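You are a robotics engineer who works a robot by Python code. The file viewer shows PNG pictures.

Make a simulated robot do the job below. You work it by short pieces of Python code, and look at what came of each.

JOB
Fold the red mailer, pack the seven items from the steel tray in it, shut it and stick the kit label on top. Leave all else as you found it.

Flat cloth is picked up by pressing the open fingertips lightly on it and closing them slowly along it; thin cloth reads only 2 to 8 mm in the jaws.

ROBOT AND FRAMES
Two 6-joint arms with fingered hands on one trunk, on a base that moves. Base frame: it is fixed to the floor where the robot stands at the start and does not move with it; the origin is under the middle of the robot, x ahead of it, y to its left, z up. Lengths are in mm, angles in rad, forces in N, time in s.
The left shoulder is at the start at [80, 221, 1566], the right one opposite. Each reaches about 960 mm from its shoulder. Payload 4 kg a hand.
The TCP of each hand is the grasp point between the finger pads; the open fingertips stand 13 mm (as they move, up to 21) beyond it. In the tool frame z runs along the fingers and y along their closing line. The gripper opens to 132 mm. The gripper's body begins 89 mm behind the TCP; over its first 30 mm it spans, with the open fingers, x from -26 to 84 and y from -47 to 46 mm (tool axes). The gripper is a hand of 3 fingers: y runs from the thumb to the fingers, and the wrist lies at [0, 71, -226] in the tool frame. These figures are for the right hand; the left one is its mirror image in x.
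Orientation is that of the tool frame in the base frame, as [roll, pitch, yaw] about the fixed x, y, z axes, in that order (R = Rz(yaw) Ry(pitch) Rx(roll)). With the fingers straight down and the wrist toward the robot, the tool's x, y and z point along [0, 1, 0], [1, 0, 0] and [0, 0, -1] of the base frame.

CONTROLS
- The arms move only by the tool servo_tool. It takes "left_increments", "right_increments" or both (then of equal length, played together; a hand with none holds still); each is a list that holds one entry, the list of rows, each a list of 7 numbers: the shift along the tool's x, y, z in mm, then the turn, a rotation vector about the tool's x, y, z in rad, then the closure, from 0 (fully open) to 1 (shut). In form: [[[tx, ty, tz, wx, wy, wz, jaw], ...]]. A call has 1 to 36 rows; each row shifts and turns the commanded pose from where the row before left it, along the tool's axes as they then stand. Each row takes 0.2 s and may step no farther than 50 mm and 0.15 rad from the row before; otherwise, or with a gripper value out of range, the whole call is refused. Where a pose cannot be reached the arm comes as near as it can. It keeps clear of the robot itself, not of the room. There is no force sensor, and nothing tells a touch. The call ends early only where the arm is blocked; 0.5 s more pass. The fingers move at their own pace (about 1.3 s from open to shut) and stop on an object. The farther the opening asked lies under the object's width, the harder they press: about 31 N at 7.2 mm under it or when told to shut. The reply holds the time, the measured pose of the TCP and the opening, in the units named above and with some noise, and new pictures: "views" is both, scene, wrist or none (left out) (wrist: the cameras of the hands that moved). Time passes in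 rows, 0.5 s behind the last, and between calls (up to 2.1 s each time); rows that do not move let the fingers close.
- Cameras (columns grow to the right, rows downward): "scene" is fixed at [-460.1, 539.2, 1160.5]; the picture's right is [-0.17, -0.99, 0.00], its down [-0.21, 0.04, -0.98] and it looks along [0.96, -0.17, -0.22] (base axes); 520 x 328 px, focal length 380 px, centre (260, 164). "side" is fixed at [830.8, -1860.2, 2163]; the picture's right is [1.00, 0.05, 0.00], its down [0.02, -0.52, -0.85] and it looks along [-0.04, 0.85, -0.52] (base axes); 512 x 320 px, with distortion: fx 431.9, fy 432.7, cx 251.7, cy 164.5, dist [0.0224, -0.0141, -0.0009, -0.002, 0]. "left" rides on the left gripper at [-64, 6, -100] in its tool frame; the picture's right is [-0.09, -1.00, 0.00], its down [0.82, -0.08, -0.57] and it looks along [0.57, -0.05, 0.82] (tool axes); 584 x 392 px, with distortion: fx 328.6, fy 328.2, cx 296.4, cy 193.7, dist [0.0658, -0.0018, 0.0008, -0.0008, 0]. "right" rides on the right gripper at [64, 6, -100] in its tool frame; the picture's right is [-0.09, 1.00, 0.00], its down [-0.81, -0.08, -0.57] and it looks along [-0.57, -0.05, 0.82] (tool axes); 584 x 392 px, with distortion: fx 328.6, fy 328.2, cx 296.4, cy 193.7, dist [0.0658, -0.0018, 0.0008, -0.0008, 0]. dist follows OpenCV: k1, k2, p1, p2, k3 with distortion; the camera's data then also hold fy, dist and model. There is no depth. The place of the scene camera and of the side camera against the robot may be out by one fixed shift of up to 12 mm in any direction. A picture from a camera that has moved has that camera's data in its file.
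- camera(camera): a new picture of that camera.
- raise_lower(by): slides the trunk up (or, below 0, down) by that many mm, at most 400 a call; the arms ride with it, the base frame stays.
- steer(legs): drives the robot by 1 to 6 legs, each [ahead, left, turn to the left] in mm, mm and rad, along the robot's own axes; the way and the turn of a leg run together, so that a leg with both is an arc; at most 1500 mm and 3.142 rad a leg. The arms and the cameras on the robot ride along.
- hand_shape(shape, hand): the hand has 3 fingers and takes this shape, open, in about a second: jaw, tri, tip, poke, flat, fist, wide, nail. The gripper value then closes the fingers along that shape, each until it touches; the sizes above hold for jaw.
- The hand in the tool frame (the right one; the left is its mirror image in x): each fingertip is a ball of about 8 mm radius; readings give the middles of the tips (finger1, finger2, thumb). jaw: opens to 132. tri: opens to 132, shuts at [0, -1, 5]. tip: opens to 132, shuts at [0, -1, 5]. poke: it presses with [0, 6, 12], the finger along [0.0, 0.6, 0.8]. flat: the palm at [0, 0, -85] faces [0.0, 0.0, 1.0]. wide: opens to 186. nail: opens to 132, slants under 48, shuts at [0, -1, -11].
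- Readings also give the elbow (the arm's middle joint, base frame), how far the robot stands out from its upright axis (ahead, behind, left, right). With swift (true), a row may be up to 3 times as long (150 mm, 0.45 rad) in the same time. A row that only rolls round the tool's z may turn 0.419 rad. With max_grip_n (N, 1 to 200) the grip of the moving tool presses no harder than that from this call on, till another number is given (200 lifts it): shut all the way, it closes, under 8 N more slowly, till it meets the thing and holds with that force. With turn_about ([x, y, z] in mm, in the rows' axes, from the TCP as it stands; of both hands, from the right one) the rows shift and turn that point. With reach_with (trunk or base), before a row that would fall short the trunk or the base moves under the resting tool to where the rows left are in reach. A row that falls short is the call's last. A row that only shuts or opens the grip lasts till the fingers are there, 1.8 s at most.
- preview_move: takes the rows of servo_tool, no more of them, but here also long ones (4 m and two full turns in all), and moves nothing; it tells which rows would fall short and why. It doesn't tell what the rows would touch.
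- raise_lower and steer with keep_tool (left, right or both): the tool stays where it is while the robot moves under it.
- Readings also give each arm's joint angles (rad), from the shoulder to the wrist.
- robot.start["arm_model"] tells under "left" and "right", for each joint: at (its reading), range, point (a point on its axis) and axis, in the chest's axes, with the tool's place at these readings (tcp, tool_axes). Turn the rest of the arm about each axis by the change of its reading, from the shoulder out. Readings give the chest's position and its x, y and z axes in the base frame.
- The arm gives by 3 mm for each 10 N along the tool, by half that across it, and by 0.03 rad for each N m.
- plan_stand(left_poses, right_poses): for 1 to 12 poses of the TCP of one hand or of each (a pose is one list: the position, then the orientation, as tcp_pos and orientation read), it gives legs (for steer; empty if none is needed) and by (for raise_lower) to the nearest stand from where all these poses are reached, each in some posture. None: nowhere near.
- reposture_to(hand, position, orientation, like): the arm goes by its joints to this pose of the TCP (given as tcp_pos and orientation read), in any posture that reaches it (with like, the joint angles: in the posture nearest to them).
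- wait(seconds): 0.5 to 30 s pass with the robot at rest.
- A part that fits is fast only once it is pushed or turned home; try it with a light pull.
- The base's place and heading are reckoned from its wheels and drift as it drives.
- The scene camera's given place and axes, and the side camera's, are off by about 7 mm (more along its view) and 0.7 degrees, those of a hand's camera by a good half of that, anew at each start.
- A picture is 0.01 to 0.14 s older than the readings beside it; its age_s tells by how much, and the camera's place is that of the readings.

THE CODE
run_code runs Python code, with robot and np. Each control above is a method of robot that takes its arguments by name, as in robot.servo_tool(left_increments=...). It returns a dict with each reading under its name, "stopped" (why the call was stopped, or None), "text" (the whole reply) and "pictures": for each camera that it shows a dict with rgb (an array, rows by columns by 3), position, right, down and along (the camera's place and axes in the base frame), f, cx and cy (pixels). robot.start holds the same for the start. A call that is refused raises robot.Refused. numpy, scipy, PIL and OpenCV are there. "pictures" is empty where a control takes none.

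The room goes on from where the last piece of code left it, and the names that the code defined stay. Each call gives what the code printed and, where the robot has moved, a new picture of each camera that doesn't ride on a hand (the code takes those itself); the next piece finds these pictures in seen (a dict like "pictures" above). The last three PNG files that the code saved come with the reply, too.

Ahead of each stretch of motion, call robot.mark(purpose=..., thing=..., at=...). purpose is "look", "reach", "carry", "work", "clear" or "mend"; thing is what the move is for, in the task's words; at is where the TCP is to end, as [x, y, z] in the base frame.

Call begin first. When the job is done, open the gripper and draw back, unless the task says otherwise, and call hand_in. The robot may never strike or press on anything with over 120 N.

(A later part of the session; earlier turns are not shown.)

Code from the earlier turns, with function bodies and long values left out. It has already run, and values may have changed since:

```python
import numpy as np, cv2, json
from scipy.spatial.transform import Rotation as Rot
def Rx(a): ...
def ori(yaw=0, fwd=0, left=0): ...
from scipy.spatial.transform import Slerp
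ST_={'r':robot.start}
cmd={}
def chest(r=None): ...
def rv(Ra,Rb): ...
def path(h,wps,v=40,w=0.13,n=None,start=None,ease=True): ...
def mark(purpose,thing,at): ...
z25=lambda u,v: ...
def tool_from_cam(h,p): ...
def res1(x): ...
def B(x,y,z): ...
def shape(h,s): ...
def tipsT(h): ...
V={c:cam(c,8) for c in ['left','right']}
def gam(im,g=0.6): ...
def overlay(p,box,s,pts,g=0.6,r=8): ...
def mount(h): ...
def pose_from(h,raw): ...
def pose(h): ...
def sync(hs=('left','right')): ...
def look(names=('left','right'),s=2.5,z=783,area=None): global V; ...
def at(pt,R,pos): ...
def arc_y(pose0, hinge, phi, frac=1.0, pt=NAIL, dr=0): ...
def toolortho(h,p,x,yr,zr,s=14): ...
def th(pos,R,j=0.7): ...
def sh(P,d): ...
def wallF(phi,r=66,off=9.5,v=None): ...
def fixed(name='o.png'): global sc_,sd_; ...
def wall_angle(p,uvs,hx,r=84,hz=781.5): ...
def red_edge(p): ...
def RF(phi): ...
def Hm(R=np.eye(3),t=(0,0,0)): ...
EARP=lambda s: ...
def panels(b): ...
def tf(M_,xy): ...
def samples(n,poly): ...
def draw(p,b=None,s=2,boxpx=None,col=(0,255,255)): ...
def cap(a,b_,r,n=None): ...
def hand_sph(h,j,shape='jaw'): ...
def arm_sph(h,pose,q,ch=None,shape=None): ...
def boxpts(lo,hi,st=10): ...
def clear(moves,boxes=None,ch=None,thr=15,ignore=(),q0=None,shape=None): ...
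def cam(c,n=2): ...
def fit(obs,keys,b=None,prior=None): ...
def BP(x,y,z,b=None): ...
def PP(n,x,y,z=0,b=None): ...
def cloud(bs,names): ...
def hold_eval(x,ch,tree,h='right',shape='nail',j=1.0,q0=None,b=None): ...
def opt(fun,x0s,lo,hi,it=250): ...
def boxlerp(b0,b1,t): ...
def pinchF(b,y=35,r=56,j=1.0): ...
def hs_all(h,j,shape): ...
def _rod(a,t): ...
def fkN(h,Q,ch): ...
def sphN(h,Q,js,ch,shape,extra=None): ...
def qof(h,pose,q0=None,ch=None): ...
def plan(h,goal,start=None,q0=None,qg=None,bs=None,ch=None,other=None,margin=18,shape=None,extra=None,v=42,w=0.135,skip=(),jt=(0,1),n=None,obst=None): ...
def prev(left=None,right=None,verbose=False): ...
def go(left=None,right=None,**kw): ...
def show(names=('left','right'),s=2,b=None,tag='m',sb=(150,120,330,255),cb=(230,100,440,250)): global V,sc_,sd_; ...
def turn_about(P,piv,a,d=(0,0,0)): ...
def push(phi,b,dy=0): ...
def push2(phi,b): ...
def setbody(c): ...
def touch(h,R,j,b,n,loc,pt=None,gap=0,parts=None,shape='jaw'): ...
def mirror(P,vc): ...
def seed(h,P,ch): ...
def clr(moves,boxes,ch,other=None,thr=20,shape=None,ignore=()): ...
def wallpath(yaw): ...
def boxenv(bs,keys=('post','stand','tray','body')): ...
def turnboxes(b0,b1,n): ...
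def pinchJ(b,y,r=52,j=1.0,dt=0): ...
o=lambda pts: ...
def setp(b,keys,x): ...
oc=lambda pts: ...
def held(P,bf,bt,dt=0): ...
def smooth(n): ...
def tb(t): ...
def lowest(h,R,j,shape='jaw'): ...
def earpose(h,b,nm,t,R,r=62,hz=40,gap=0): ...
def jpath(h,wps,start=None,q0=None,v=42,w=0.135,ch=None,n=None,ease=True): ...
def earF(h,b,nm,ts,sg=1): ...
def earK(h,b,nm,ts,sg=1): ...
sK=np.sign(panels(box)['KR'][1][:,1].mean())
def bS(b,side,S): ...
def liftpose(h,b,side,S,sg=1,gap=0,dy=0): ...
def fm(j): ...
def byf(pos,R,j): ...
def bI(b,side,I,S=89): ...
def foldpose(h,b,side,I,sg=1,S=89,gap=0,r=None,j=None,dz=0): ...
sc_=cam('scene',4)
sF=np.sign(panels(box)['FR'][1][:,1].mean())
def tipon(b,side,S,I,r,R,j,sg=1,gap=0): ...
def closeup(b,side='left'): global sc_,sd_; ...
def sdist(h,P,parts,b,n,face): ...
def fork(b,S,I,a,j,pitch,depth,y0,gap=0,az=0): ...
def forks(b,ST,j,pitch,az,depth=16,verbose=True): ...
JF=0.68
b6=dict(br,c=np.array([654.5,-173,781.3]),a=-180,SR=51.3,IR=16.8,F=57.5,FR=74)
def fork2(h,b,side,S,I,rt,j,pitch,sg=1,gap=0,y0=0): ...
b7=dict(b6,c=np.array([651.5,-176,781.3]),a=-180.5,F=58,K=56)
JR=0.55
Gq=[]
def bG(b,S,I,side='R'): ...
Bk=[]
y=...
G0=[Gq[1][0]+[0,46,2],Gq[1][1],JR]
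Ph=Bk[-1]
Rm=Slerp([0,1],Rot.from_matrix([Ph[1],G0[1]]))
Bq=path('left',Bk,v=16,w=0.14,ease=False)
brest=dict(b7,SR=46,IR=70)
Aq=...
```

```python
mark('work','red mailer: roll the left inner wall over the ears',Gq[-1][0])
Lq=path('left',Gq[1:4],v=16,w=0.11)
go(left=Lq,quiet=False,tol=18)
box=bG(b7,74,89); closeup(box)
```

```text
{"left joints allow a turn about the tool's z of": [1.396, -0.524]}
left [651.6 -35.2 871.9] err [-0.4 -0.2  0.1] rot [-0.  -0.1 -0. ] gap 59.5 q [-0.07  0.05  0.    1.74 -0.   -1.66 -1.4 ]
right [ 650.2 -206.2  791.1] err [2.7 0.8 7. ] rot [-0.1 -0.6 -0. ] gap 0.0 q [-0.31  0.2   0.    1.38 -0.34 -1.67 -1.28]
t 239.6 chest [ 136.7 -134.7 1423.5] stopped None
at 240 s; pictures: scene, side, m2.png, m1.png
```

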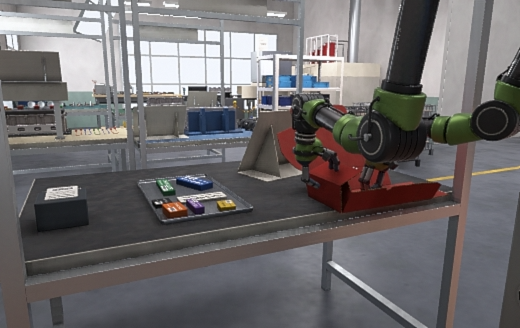

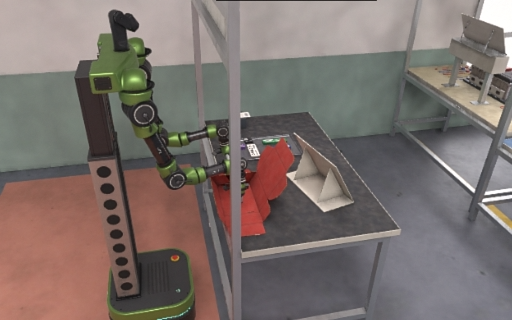

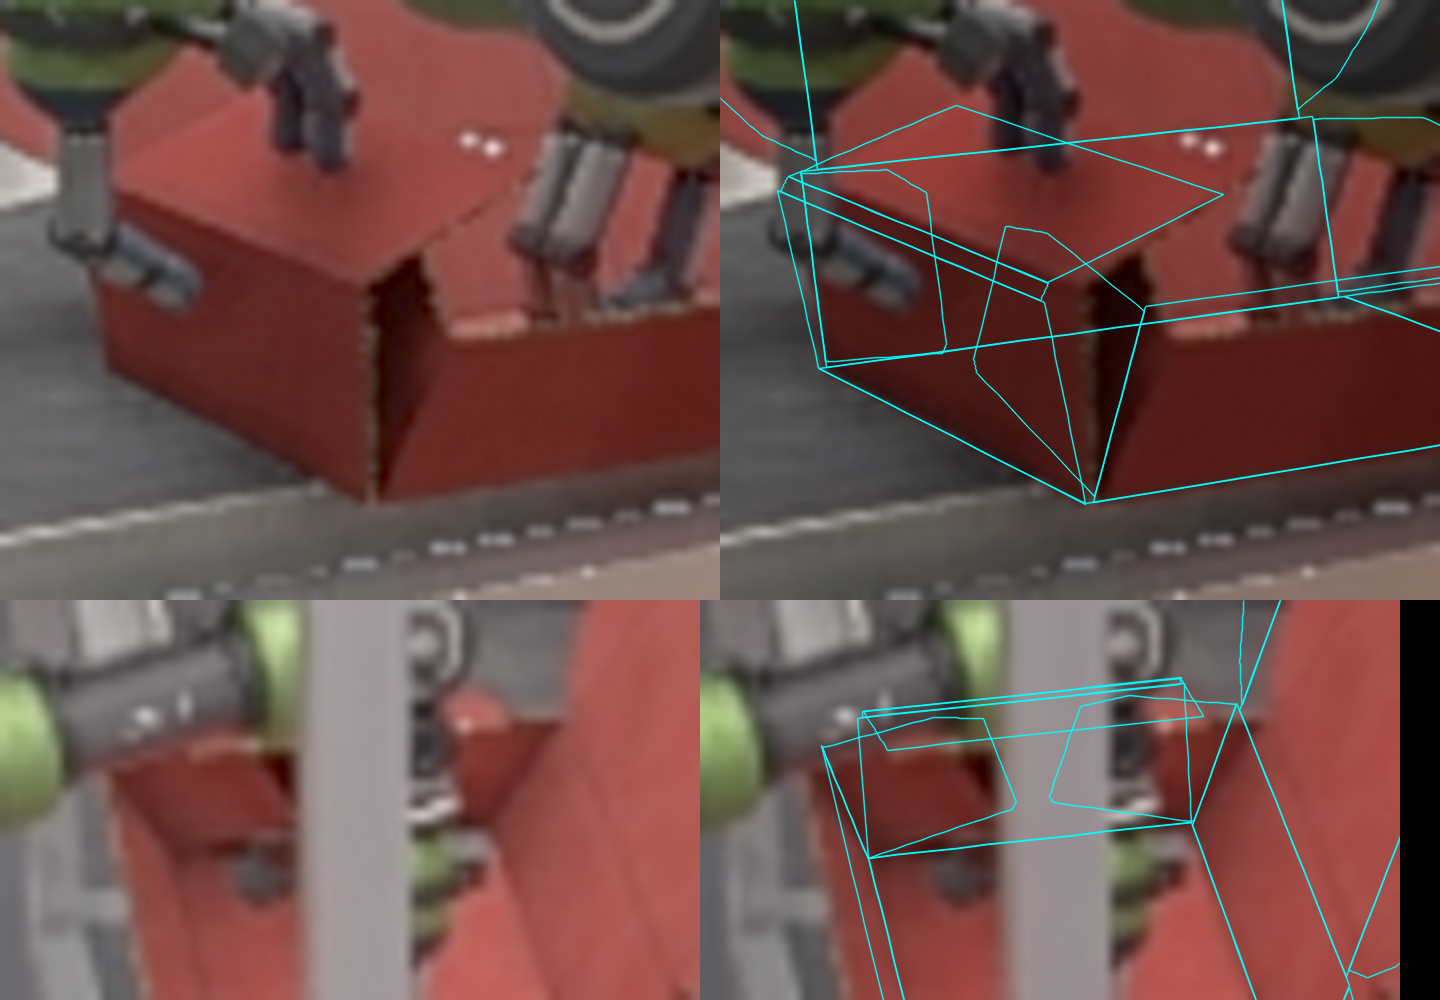

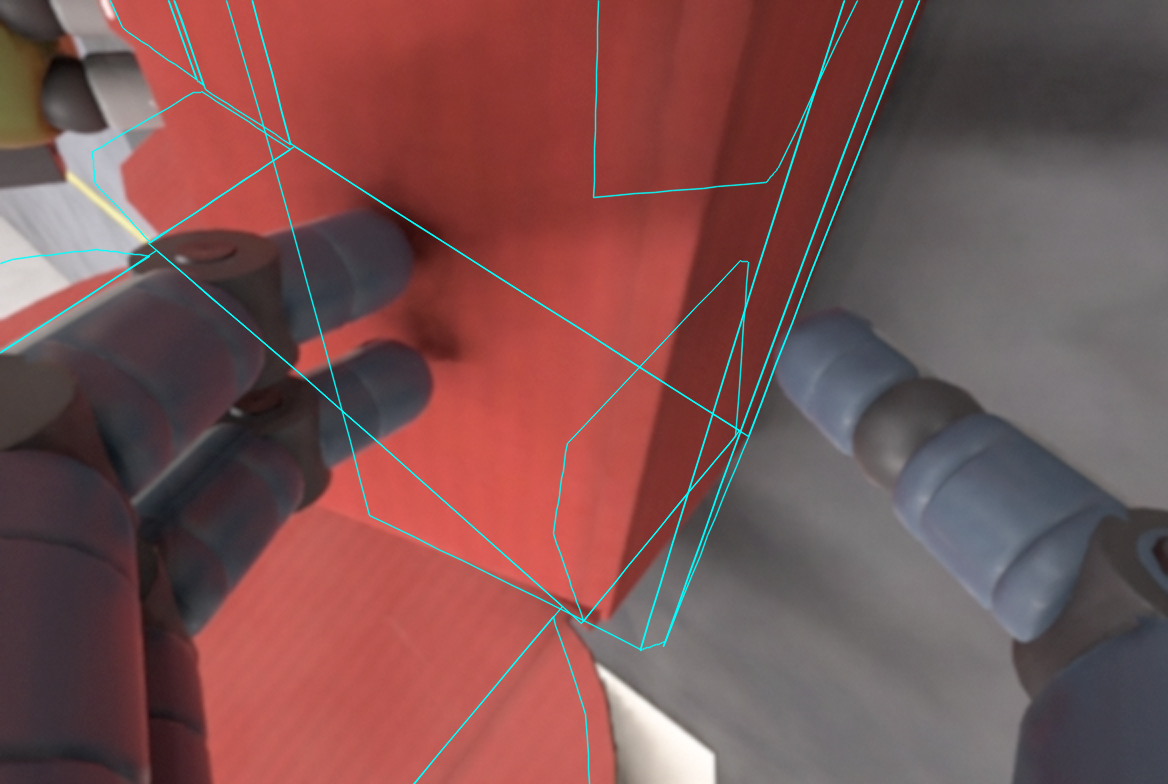

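```python
Z8=(8,295,150)
obs=[(V['left'],2,'SR',[(82,-90,-1),(82,90,-1)],[(752,10),(690,262),(625,560)]),(V['left'],2,'IR',[(0,-89.5,-1),(82,-86.5,-1)],[(540,594),(330,510)]),(V['left'],2,'SR',[(0,-90,-1),(0,90,-1)],[(925,10),(812,270)]),
 (V['left'],2,'IR',[(85,50,0),(85,-50,0)],[(103,10)]),
 (sc_,Z8,'SR',[(82,92.5,-1)],[(368,285)]),(sc_,Z8,'SR',[(0,92.5,-1)],[(372,503)]),(sc_,Z8,'IR',[(84,50,0)],[(482,144)]),(sc_,Z8,'F',[(84,-136,0)],[(452,338)]),(sc_,Z8,'FR',[(0,82*sF,0),(63,77.5*sF,0)],[(425,262)]),
 (V['left'],2,'KL',[(88.5,-66*sK,1)],[(123,163)])]
bn=fit(obs,['SR','IR','F','K','FR'],dict(b7,SR=86,IR=72,FR=118,KR=118,F=61,K=60))
M_=panels(bn)['IR'][0]; print(((tipsT('left')-M_[:3,3])@M_[:3,:3]).round(1)); M_=panels(bn)['SR'][0]; print(((tipsT('left')-M_[:3,3])@M_[:3,:3]).round(1))
closeup(bn)
```

```text
{'SR': 85.4, 'IR': 73.4, 'F': 61.4, 'K': 59.9, 'FR': 111.8} rms px 1.15
[[ 40.8  12.   -9.1]
 [ 38.3 -11.  -11.4]
 [-32.6   0.6  14. ]]
[[108.   12.   40.7]
 [109.5 -11.   37.7]
 [ 64.9   0.6 -23. ]]
at 240 s; pictures: m2.png, m1.png
```

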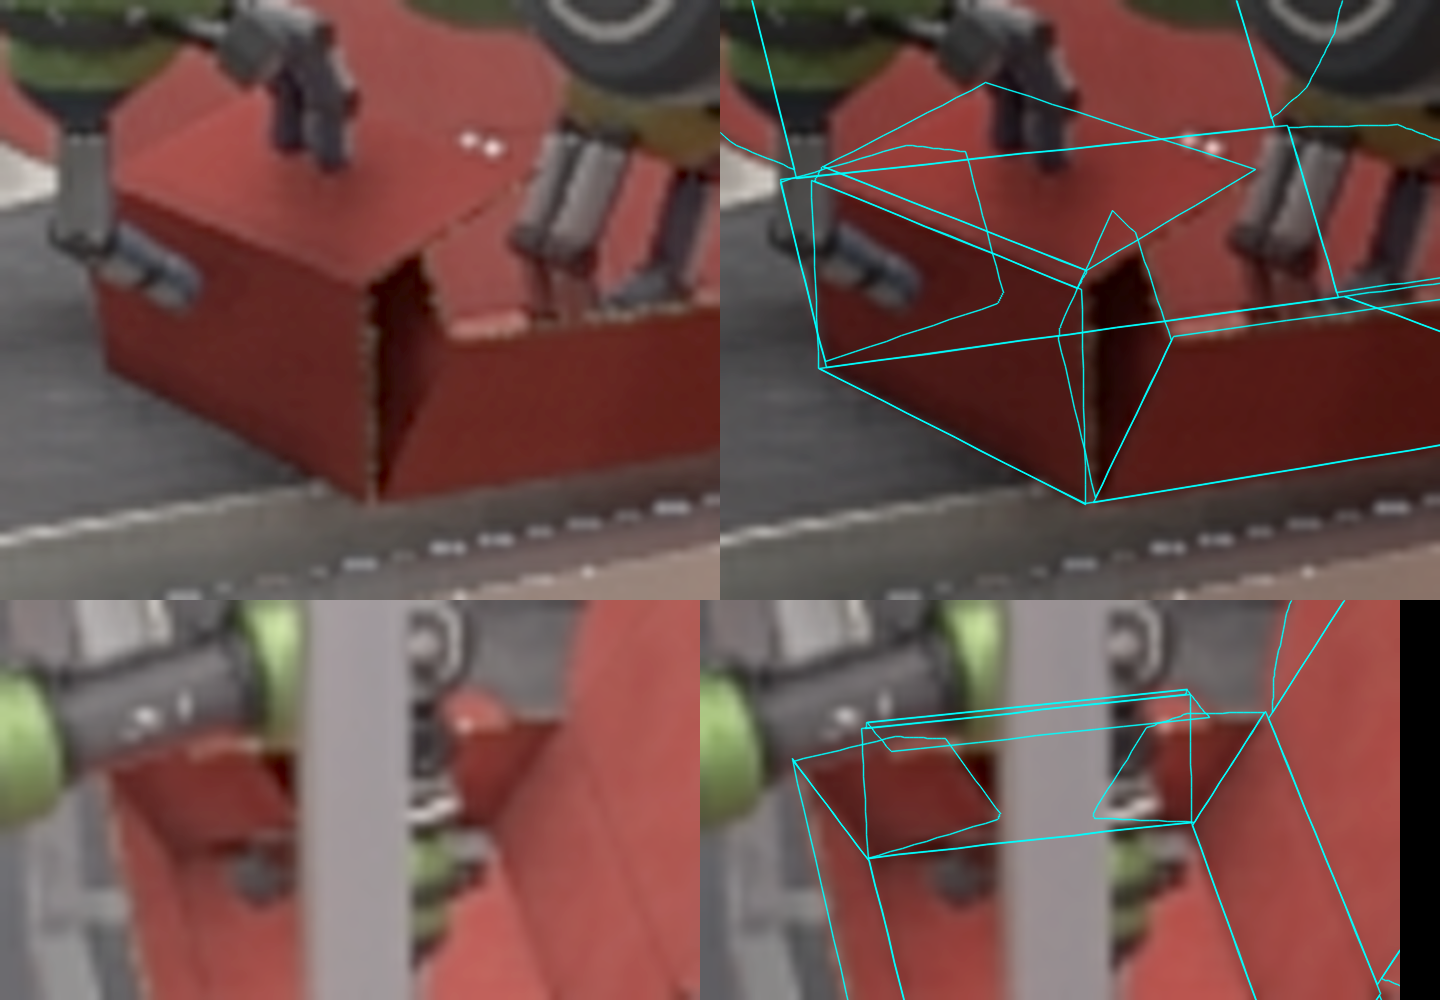

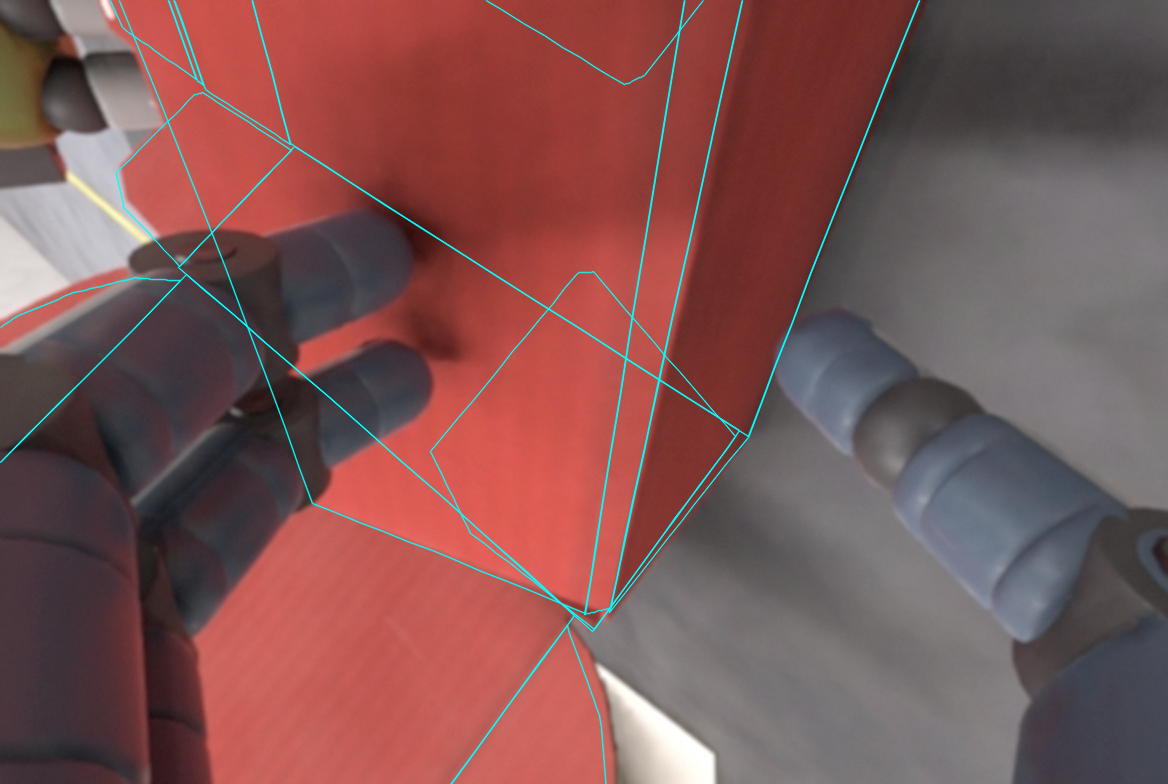

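```python
b8=dict(bn,KR=114); box=b8
cmd['right'][0]=cmd['right'][0]+[2.5,0.5,0]
RF=ori(90,33,14)
def pushF(F,gap=0): return touch('right',RF,1.0,dict(b8,F=F),'F',(64,-48),gap=gap)
F0=pushF(61,12); Fp=[pushF(F) for F in (62,69,76,82,87,90)]
print(F0[0].round(),[p[0].round().tolist() for p in Fp])
c0=cmd['right'][0]
Hq=path('right',[(c0+[0,0,14],None,1.0),([632,-200,850],ori(90,14,19),1.0),([560,-165,893],ori(90,34,16),1.0),([496,-135,875],ori(90,38,14),1.0),F0],v=40)
print(len(Hq)); clear(dict(right=Hq),[b8],thr=25,ignore=('base',))
clear(dict(right=Fp),[dict(b8,F=F,FR=np.interp(F,[61,85],[112,88])) for F in (62,69,76,82,87,90)],thr=25,q0=dict(right=seed('right',Fp[0],chest())))
print(prev(right=Hq+Fp))
```

```text
[ 495. -128.  824.] [[506.0, -128.0, 831.0], [515.0, -128.0, 838.0], [522.0, -128.0, 843.0], [529.0, -128.0, 846.0], [535.0, -128.0, 848.0], [539.0, -128.0, 849.0]]
10
l.f1tip-IR 0@0 | l.f2tip-IR 4@9 | r.f2tip-F 5@8 | l.thtip-SR 14@9 | r.f2-F 14@9 | r.f1tip-F 16@6 | r.th-table 16@0 | r.thtip-F 17@8 | l.f1-IR 18@0 | l.thtip-sR 20@0 | r.th-F 21@8 | l.f2-IR 22@0
{'right': ('miss 0.0 margin 0.15', [-1.0, -0.22, 0.0, 1.83, -0.66, -1.77, -0.38])}
l.f1tip-IR 0@0 | r.f2tip-F 1@1 | r.f2-F 1@0 | l.f2tip-IR 4@5 | r.thtip-F 11@4 | l.thtip-SR 14@5 | r.th-F 15@1 | l.f1-IR 18@0 | l.thtip-FR 19@5 | l.thtip-sR 20@0 | r.f1tip-F 21@5 | l.f1tip-FR 22@1 | l.f2-IR 22@0 | r.f2-IR 23@5 | r.f1-F 24@1
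{'right': ('miss 0.0 margin 0.24', [-0.89, -0.16, 0.0, 1.85, -0.68, -1.76, -0.52])}
True
at 240 s; pictures: scene, side
```

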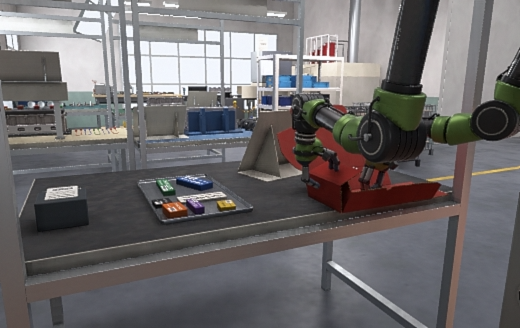

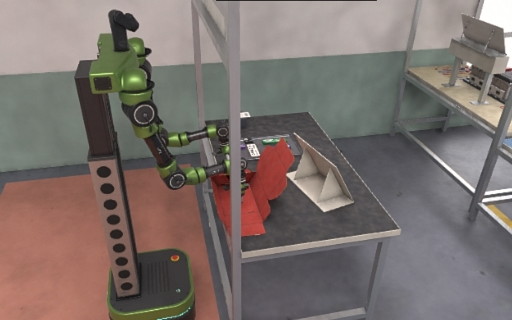

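```python
Hq=path('right',[(c0+[0,0,14],None,1.0),([632,-200,850],ori(90,14,19),1.0),([556,-165,895],ori(90,34,16),1.0),([487,-135,876],ori(90,38,14),1.0),F0],v=38)
mark('reach','red mailer: front wall, to stand it up so its ear goes under the inner wall',F0[0])
go(right=Hq,quiet=False,tol=18)
print(ST_['r']['right_fingertips'])
show(names=('left','right'))
```

```text
{"right joints allow a turn about the tool's z of": [3.491, -2.443]}
left [652.  -35.5 872. ] err [ 0.1 -0.4  0.2] rot [-0.  -0.  -0.1] gap 59.4 q [-0.07  0.05  0.    1.74 -0.   -1.66 -1.4 ]
right [ 491.4 -127.3  824.3] err [-3.1  0.3  0.4] rot [0.1 0.  0. ] gap 0.0 q [-1.03 -0.24  0.    1.84 -0.66 -1.78 -0.36]
t 242.9 chest [ 137.1 -135.  1423.4] stopped None
[[11.9, -4.9, 0.1], [-12.0, -6.3, -0.5], [0.4, 5.0, -0.1]]
at 249 s; pictures: scene, side, m1.png, m2.png
```

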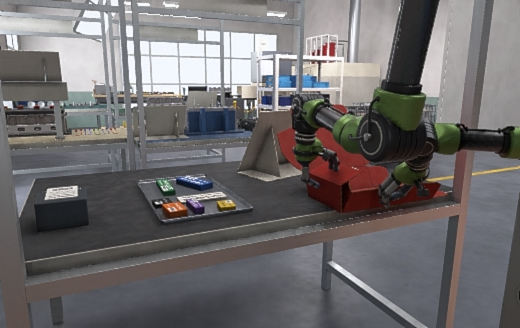

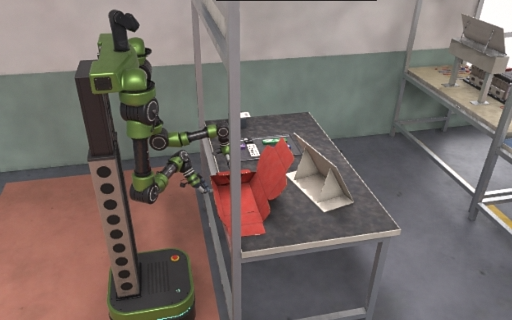

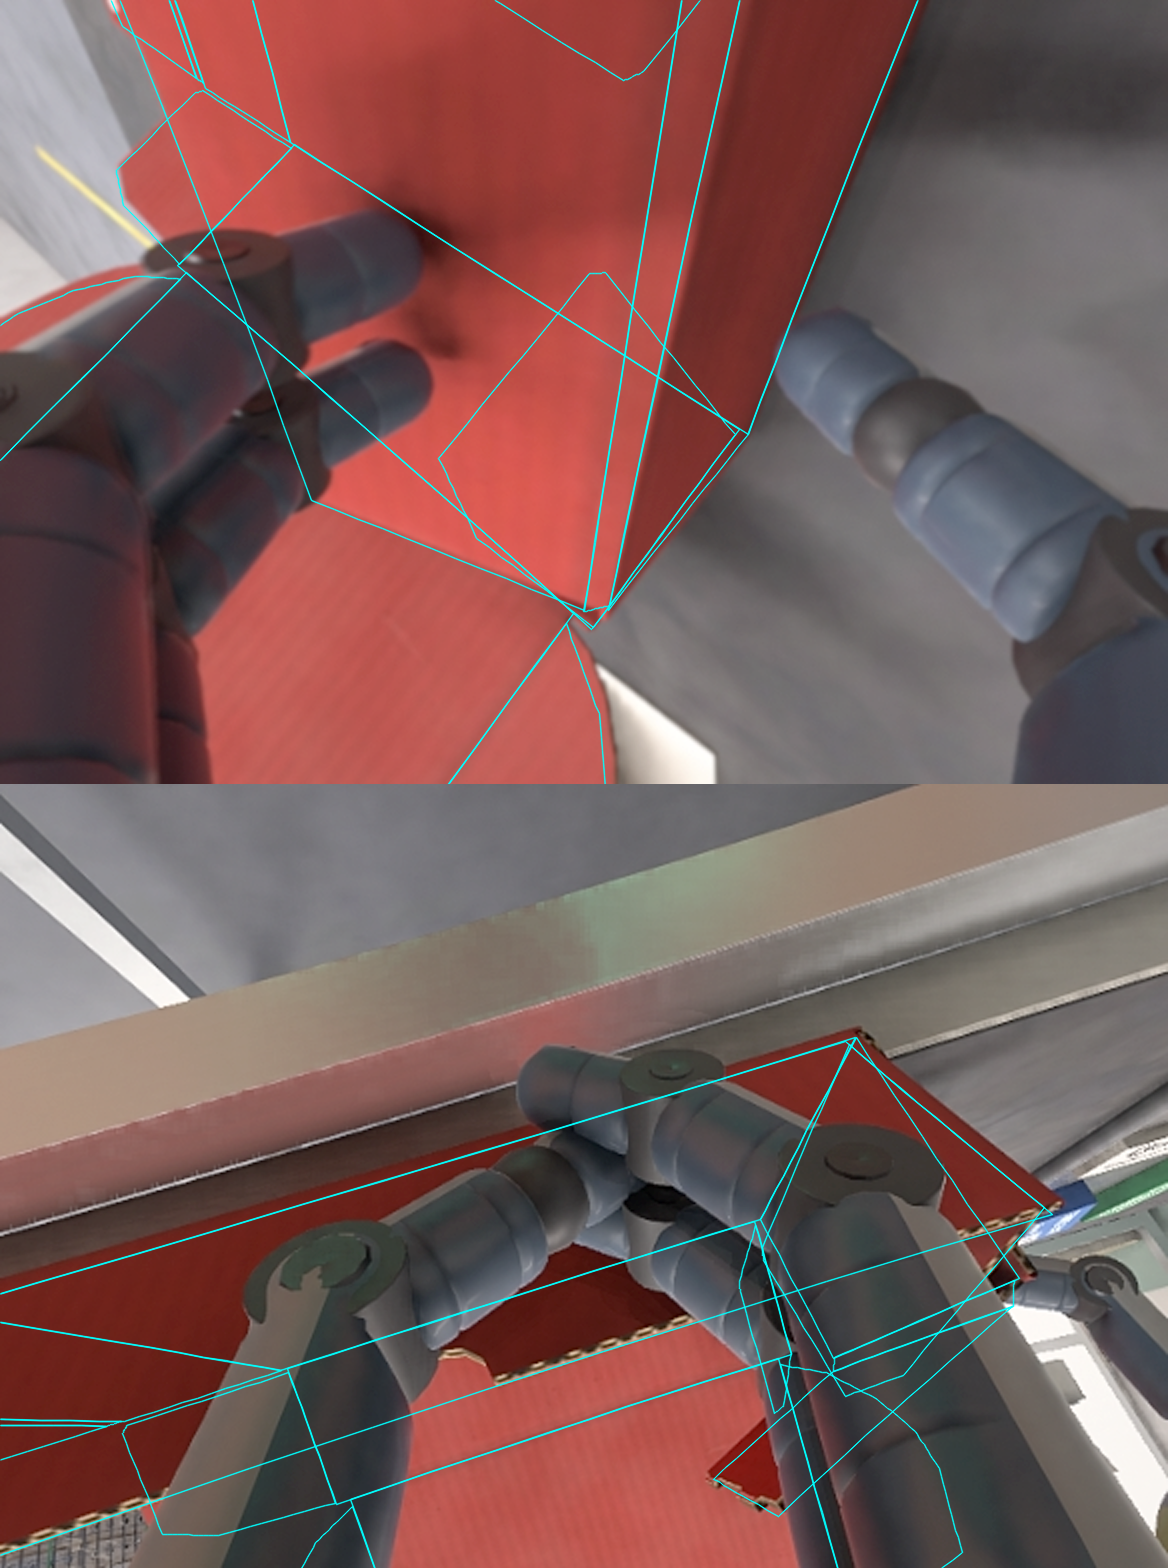

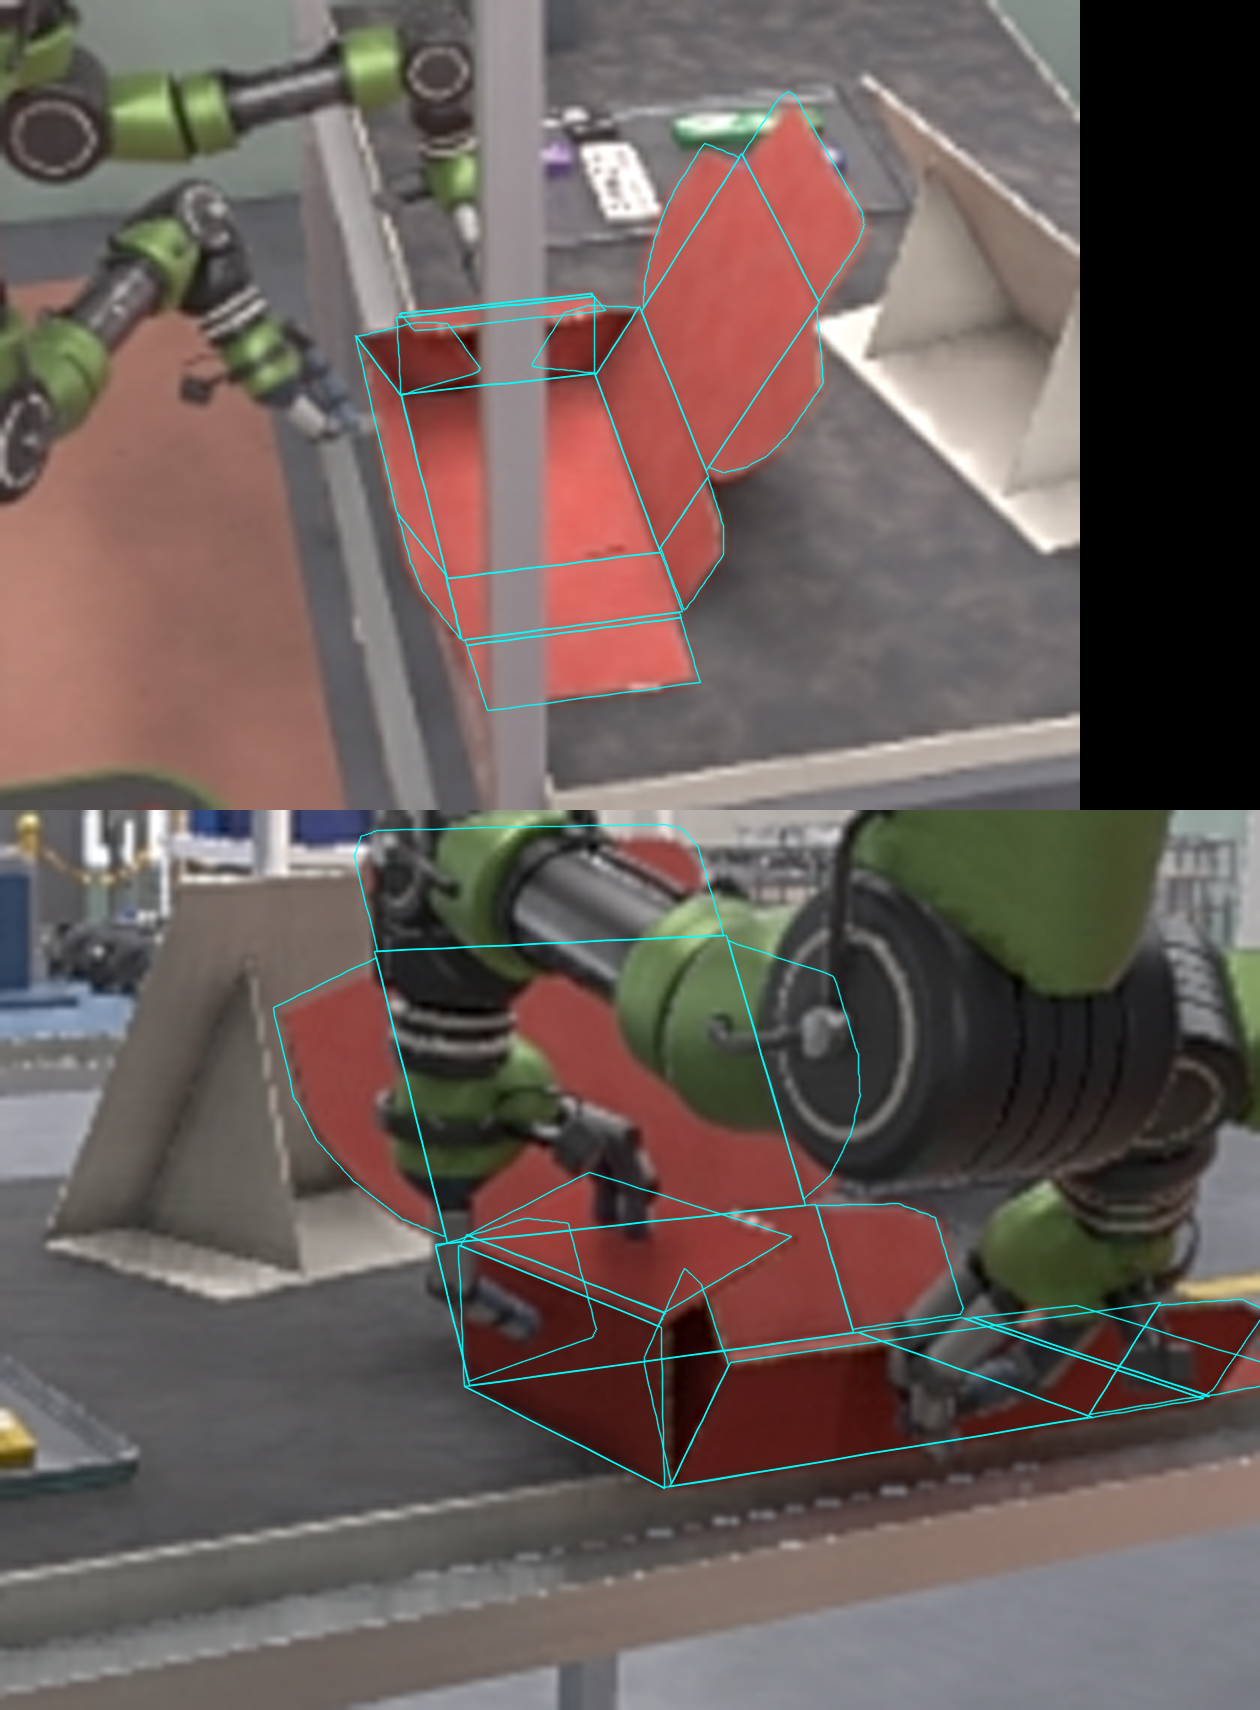

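```python
cmd['right'][0]=cmd['right'][0]+[-2.8,0,0]
mark('work','red mailer: stand the front wall upright',Fp[-1][0])
go(right=Fp[:5],quiet=False,tol=18)
box=dict(b8,F=87,FR=88)
show(names=('left','right'))
```

```text
{"right joints allow a turn about the tool's z of": [3.491, -2.269]}
left [651.7 -35.7 872.1] err [-0.2 -0.7  0.3] rot [ 0.  -0.1 -0. ] gap 59.2 q [-0.07  0.05  0.    1.74 -0.   -1.66 -1.4 ]
right [ 535.1 -128.4  847.5] err [ 0.4 -0.4 -0.8] rot [0.  0.1 0. ] gap 0.0 q [-0.91 -0.17  0.    1.86 -0.68 -1.77 -0.5 ]
t 251.8 chest [ 137.2 -135.  1423.4] stopped None
at 258 s; pictures: scene, side, m1.png, m2.png
```

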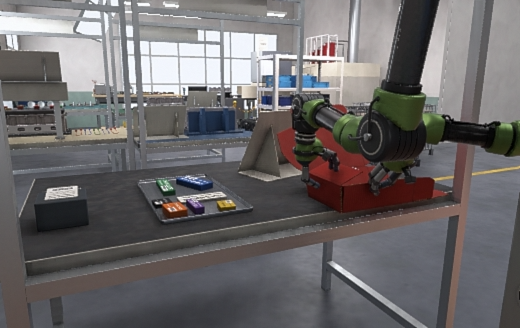

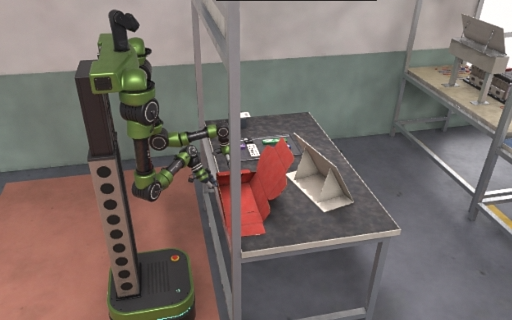

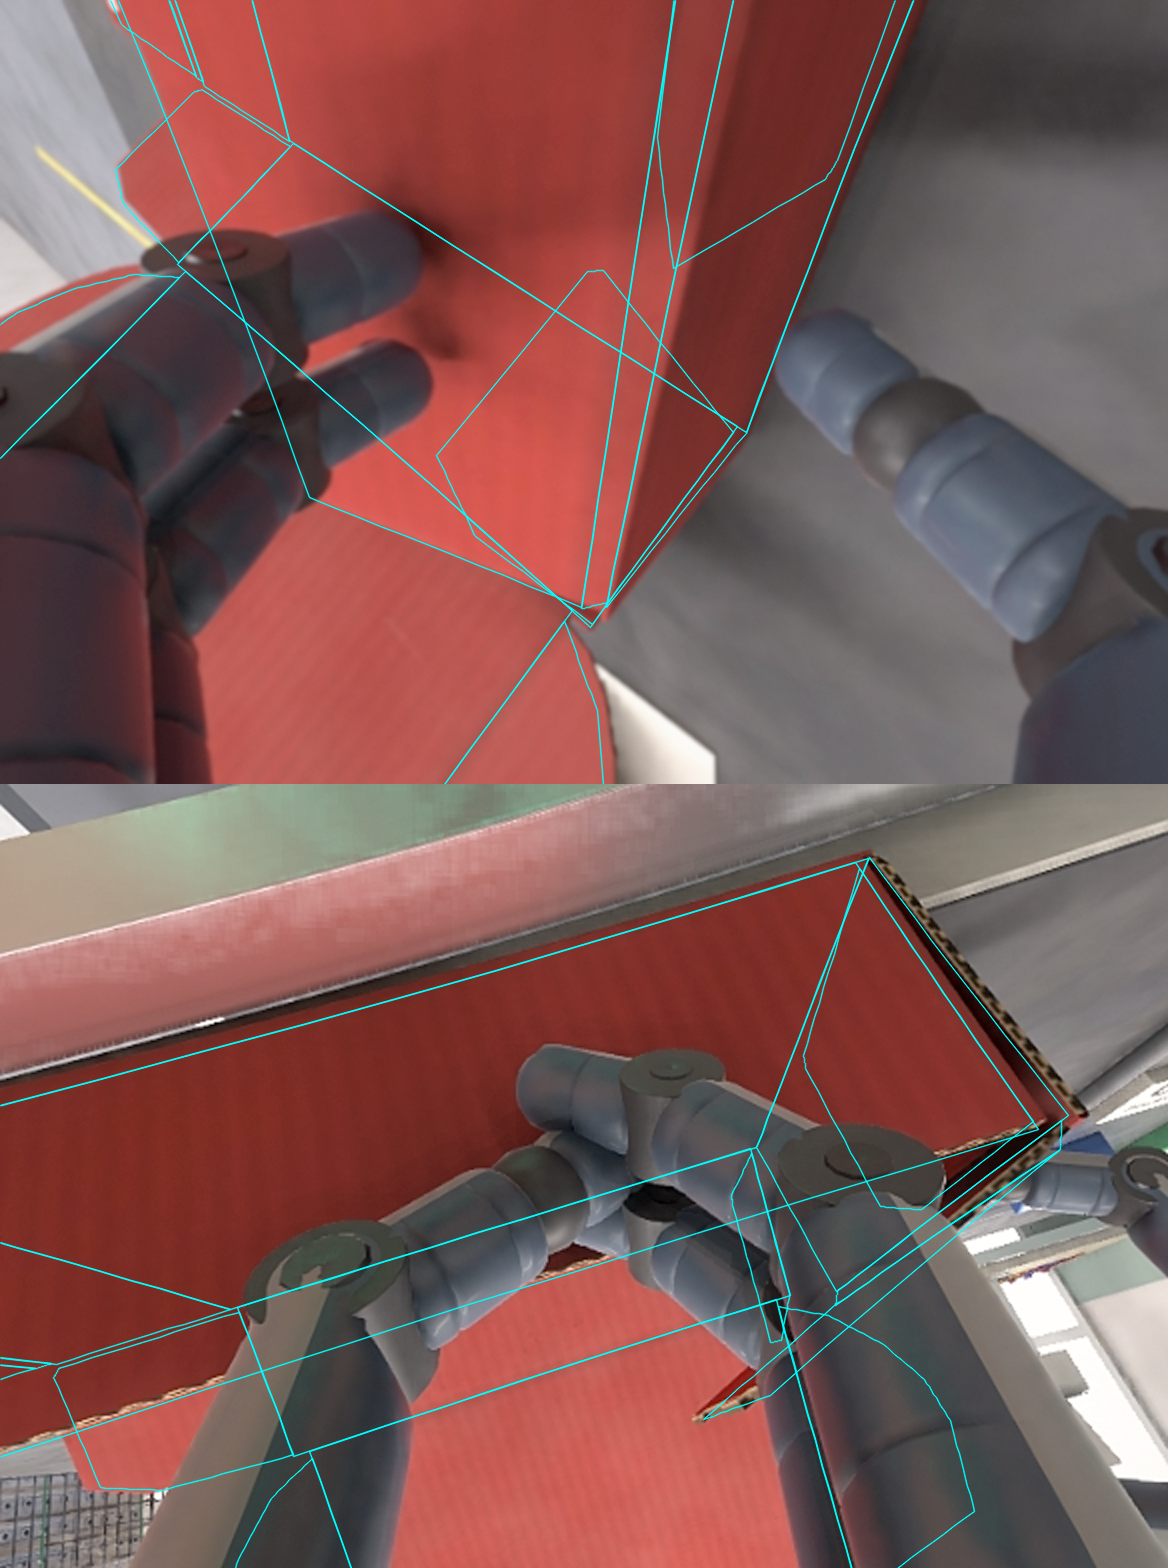

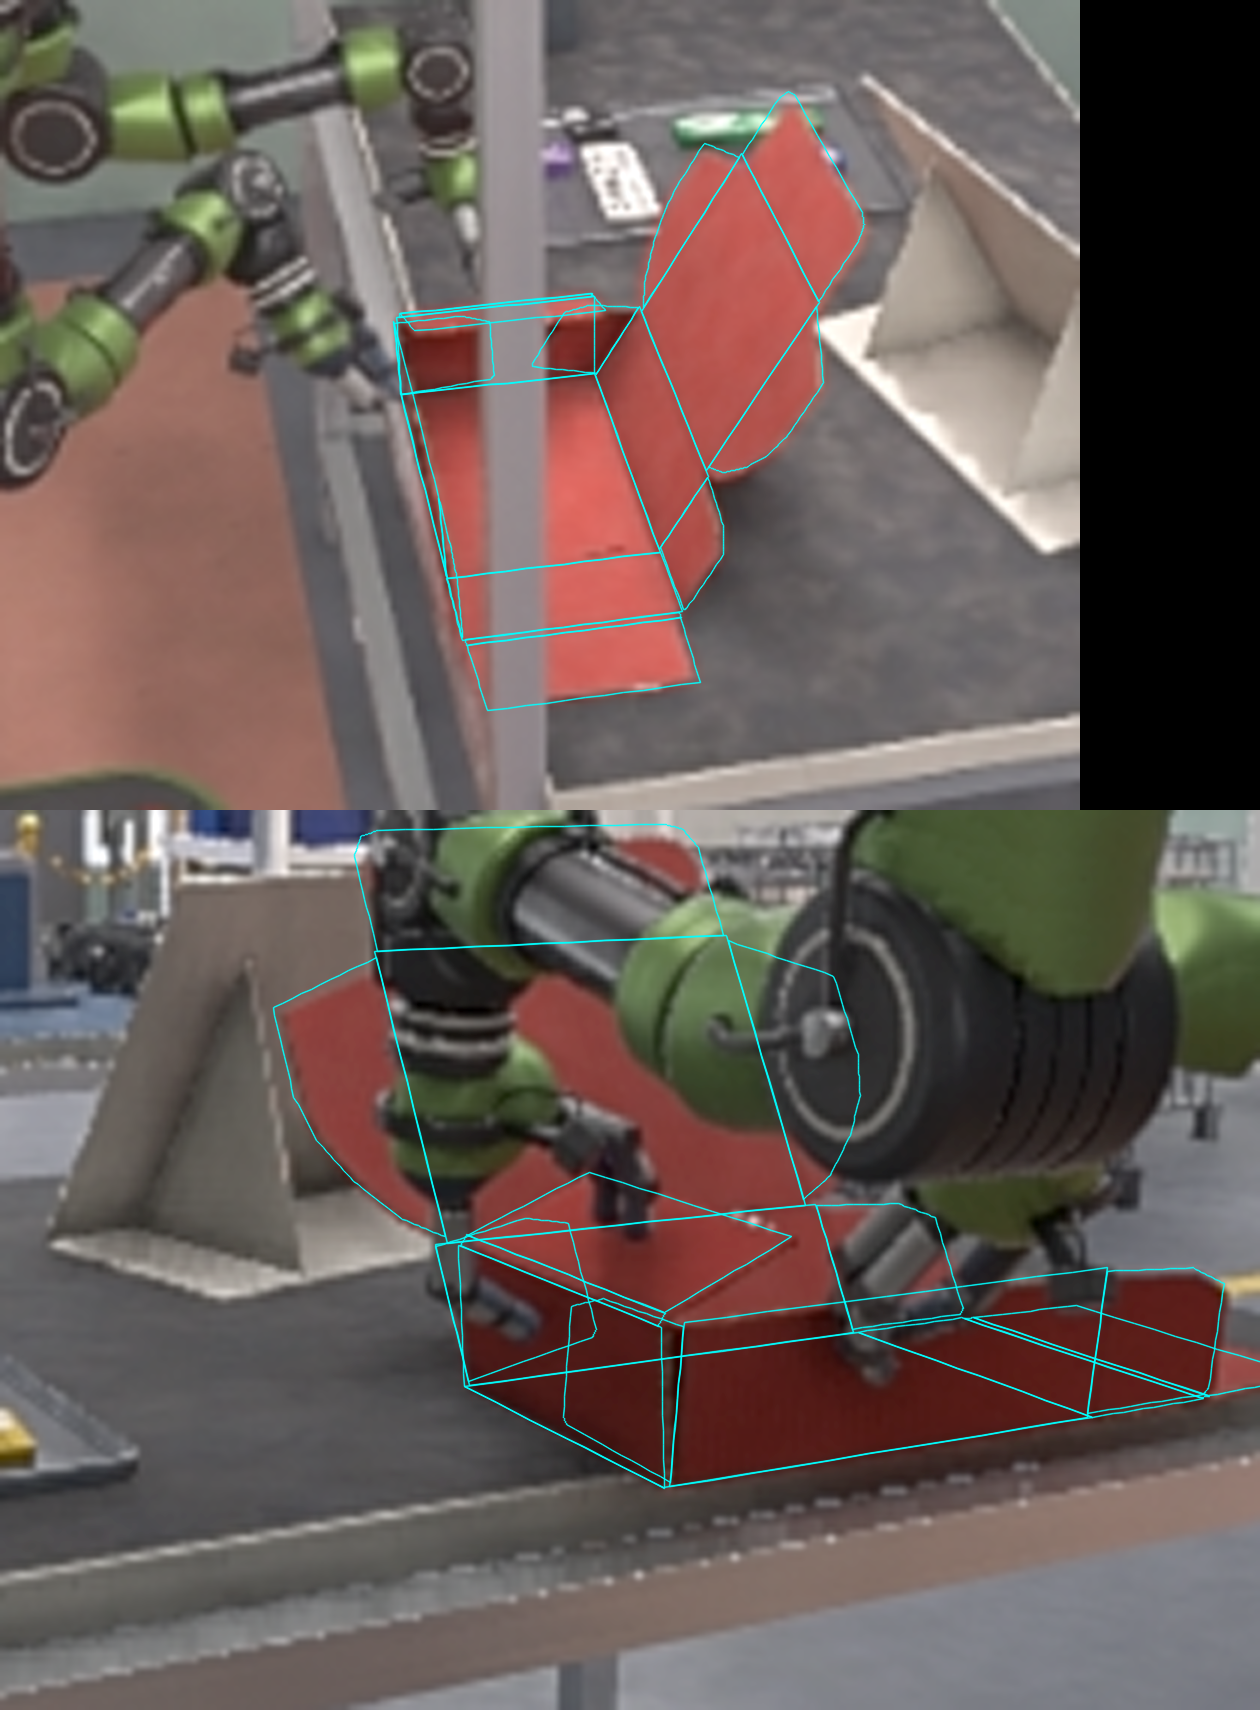

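```python
b9=dict(b8,F=85,FR=87); box=b9
sT=np.sign((PP('T',40,100,0,b9)-PP('T',40,-100,0,b9))[1]); print(sT)
def hookT(K,gap=0,y=98,x=40): return touch('right',ori(90,np.interp(K,[60,90],[10,14]),60),1.0,dict(b9,K=K),'T',(x,-sT*y),gap=gap)
KK=[60,64,69,74,79,83,86,88.5]
Tq=[hookT(K) for K in KK]; T0=hookT(60,14); print(T0[0].round(),[p[0].round().tolist() for p in Tq])
c0=cmd['right'][0]
Hq=path('right',[(c0+[-16,-4,4],None,1.0),([540,-200,915],ori(90,36,26),1.0),([700,-345,1010],ori(90,24,45),1.0),([850,-385,1062],ori(90,14,56),1.0),(T0[0]+[-2,-62,8],T0[1],1.0),T0],v=46)
print(len(Hq)); clear(dict(right=Hq),[b9],thr=30,ignore=('base',))
clear(dict(right=Tq),[dict(b9,K=K,KR=np.interp(K,[60,85],[114,88])) for K in KK],thr=25,q0=dict(right=seed('right',Tq[0],chest())))
print(prev(right=Hq+Tq))
```

```text
1.0
[ 958. -281. 1011.] [[945.0, -281.0, 1019.0], [925.0, -281.0, 1034.0], [897.0, -280.0, 1051.0], [867.0, -280.0, 1065.0], [838.0, -280.0, 1076.0], [814.0, -280.0, 1082.0], [796.0, -279.0, 1086.0], [781.0, -279.0, 1088.0]]
18
l.f1tip-IR 0@0 | l.f2tip-IR 4@17 | r.elbow-post 13@14 | l.thtip-SR 14@17 | r.f2tip-F 14@0 | r.f1-T 15@17 | l.f1-IR 18@0 | l.thtip-FR 19@0 | r.thtip-F 19@1 | l.thtip-sR 20@0 | r.f2-F 21@0 | r.fore-post 21@12 | l.f2-IR 22@0 | l.thtip-IR 27@0 | r.f1tip-F 27@1 | r.th-F 27@1
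{'right': ('miss 39.7 margin 0.07', [0.11, 1.19, 0.0, 0.1, 0.36, -1.21, -1.65])}
l.f1tip-IR 0@0 | r.f1-T 1@0 | l.f2tip-IR 4@7 | r.f1tip-T 7@7 | l.thtip-SR 14@7 | r.th-T 16@7 | l.f1-IR 18@0 | l.thtip-FR 19@0 | r.thtip-T 19@7 | l.thtip-KR 20@7 | l.thtip-sR 20@0 | l.f2-IR 22@0 | l.f2tip-KR 23@3 | r.f2-T 24@3
{'right': ('miss 15.7 margin 0.05', [0.15, 0.49, 0.0, 1.63, 0.38, -1.95, -1.36])}
right hand would fall short: row 15, 16, 26 (row 15: the arm is stretched; short by 5.0 mm and 0.0 rad; another posture of the arm reaches the last pose; with reach_with the robot looks for a place from which the rows are in reach)
False
at 260 s; pictures: scene, side
```

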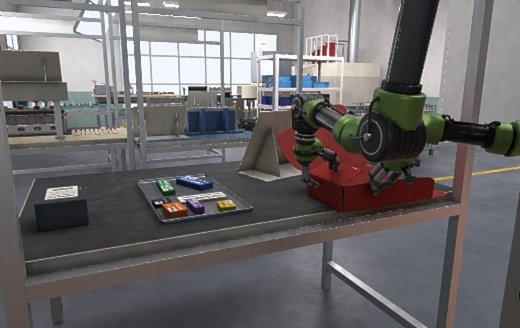

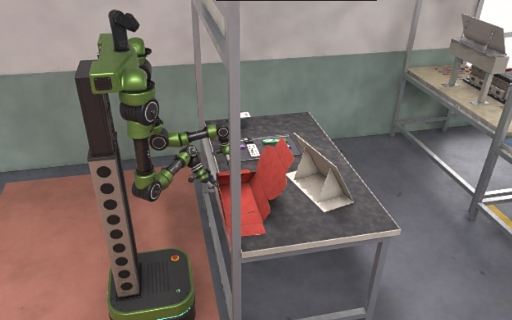

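```python
sD=np.sign(panels(b9)['DL'][1][:,1].mean())
def hookD(K,gap=0,fw=(4,10),lean=42): return touch('right',ori(90,np.interp(K,[60,90],fw),lean),1.0,dict(b9,K=K),'DL',(46,sD*125),gap=gap)
for fw,lean in (((4,8),40),((10,10),45),((0,6),34)):
    Tq=[hookD(K,0,fw,lean) for K in KK]; T0=hookD(60,14,fw,lean); print(T0[0].round(),[p[0].round().tolist() for p in Tq[::3]])
    Hq=path('right',[(c0+[-16,-4,4],None,1.0),([545,-205,912],ori(90,34,20),1.0),([690,-350,950],ori(90,16,30),1.0),([810,-412,965],ori(90,fw[0]+4,lean-6),1.0),(T0[0]+[-4,-58,8],ori(90,fw[0],lean-4),1.0),T0],v=46)
    print(len(Hq)); clear(dict(right=Hq),[b9],thr=30,ignore=('base','IR','SR','sR','FR','KR'))
    clear(dict(right=Tq),[dict(b9,K=K,KR=np.interp(K,[60,85],[114,88])) for K in KK],thr=25,q0=dict(right=seed('right',Tq[0],chest())),ignore=('base','IR','SR','sR','FR','KR'))
```

```text
[ 906. -355.  930.] [[893.0, -355.0, 938.0], [836.0, -355.0, 974.0], [786.0, -354.0, 991.0]]
17
r.f1-DL 12@13 | r.f2tip-F 13@1 | r.f2-DL 18@12 | r.thtip-F 18@1 | r.f1tip-DL 19@13 | r.f2tip-DL 20@12 | r.f2-F 21@0 | r.thtip-DL 24@12 | r.elbow-post 25@14 | r.th-F 26@1 | r.f1tip-F 27@1
{'right': ('miss 22.0 margin 0.00', [0.13, 1.17, 0.0, 0.03, 0.01, -1.15, -1.66])}
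r.f1-DL 1@0 | r.f1tip-DL 5@7 | r.th-DL 15@7 | r.thtip-DL 18@7 | r.f2-DL 24@2
{'right': ('miss 1.7 margin 0.14', [0.16, 0.49, 0.0, 1.48, 0.01, -1.86, -1.64])}
[ 910. -356.  927.] [[896.0, -356.0, 936.0], [838.0, -355.0, 973.0], [787.0, -355.0, 990.0]]
17
r.f2tip-F 13@1 | r.f1-DL 15@16 | r.elbow-post 15@14 | r.thtip-F 18@1 | r.f2-DL 20@12 | r.f2tip-DL 21@12 | r.f2-F 21@0 | r.f1tip-DL 22@13 | r.thtip-DL 23@12 | r.th-F 26@1 | r.f1tip-F 27@1 | r.cam-DL 29@16
{'right': ('miss 9.6 margin 0.00', [0.16, 1.15, 0.0, 0.03, 0.11, -1.05, -1.66])}
r.f1-DL 1@0 | r.f1tip-DL 6@7 | r.th-DL 15@7 | r.thtip-DL 18@7 | r.f2-DL 24@3
{'right': ('miss 0.0 margin 0.17', [0.2, 0.47, 0.0, 1.48, 0.11, -1.83, -1.62])}
[ 904. -355.  932.] [[891.0, -355.0, 940.0], [835.0, -354.0, 975.0], [785.0, -354.0, 991.0]]
17
r.f1-DL 9@13 | r.f2tip-F 13@1 | r.f2-DL 16@12 | r.f1tip-DL 17@13 | r.f2tip-DL 18@12 | r.thtip-F 18@1 | r.f2-F 21@0 | r.thtip-DL 25@12 | r.th-F 26@1 | r.f1tip-F 27@1
{'right': ('miss 23.4 margin 0.20', [0.09, 0.93, 0.0, 0.57, -0.1, -1.47, -1.65])}
r.f1-DL 1@0 | r.f1tip-DL 5@7 | r.th-DL 15@7 | r.thtip-DL 18@7 | r.f1-L 24@3 | r.f2-DL 24@3
{'right': ('miss 9.0 margin 0.11', [0.12, 0.51, 0.0, 1.47, -0.1, -1.89, -1.67])}
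at 260 s; pictures: none, as the robot has not moved
```

```python
def hookD(K,gap=0): return touch('right',ori(90,np.interp(K,[60,85],[18,10]),38),1.0,dict(b9,K=K),'DL',(50,sD*np.interp(K,[60,88],[112,118])),gap=gap)
Tq=[hookD(K) for K in KK]; T0=hookD(60,13); print(T0[0].round(),[p[0].round().tolist() for p in Tq[::3]])
Hq=path('right',[(c0+[-16,-4,4],None,1.0),([545,-205,912],ori(90,34,20),1.0),([690,-350,940],ori(90,22,27),1.0),([815,-414,945],ori(90,19,31),1.0),(T0[0]+[-4,-54,6],ori(90,18,34),1.0),T0],v=46)
print(len(Hq)); clear(dict(right=Hq),[b9],thr=30,ignore=('base','IR','SR','sR','FR','KR'))
clear(dict(right=Tq),[dict(b9,K=K,KR=np.interp(K,[60,85],[114,88])) for K in KK],thr=25,q0=dict(right=seed('right',Tq[0],chest())),ignore=('base','IR','SR','sR','FR','KR'))
print(prev(right=Hq+Tq))
```

```text
[ 923. -359.  905.] [[907.0, -359.0, 914.0], [844.0, -359.0, 961.0], [788.0, -358.0, 983.0]]
17
r.f1-DL 7@13 | r.cam-DL 12@16 | r.f2-DL 13@12 | r.f2tip-F 14@0 | r.f1tip-DL 17@12 | r.palm-DL 17@16 | r.f2tip-DL 18@12 | r.thtip-F 19@1 | r.f2-F 21@0 | r.thtip-DL 26@12 | r.f1tip-F 27@1 | r.th-F 27@1
{'right': ('miss 0.0 margin 0.22', [0.12, 0.91, 0.0, 0.45, -0.03, -1.12, -1.49])}
r.f1-DL 1@0 | r.f1tip-DL 7@7 | r.palm-DL 14@0 | r.th-DL 17@7 | r.thtip-DL 19@7 | r.cam-DL 21@0 | r.f2-DL 24@6
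{'right': ('miss 0.0 margin 0.18', [0.16, 0.47, 0.0, 1.5, -0.02, -1.83, -1.63])}
True
at 263 s; pictures: scene, side
```

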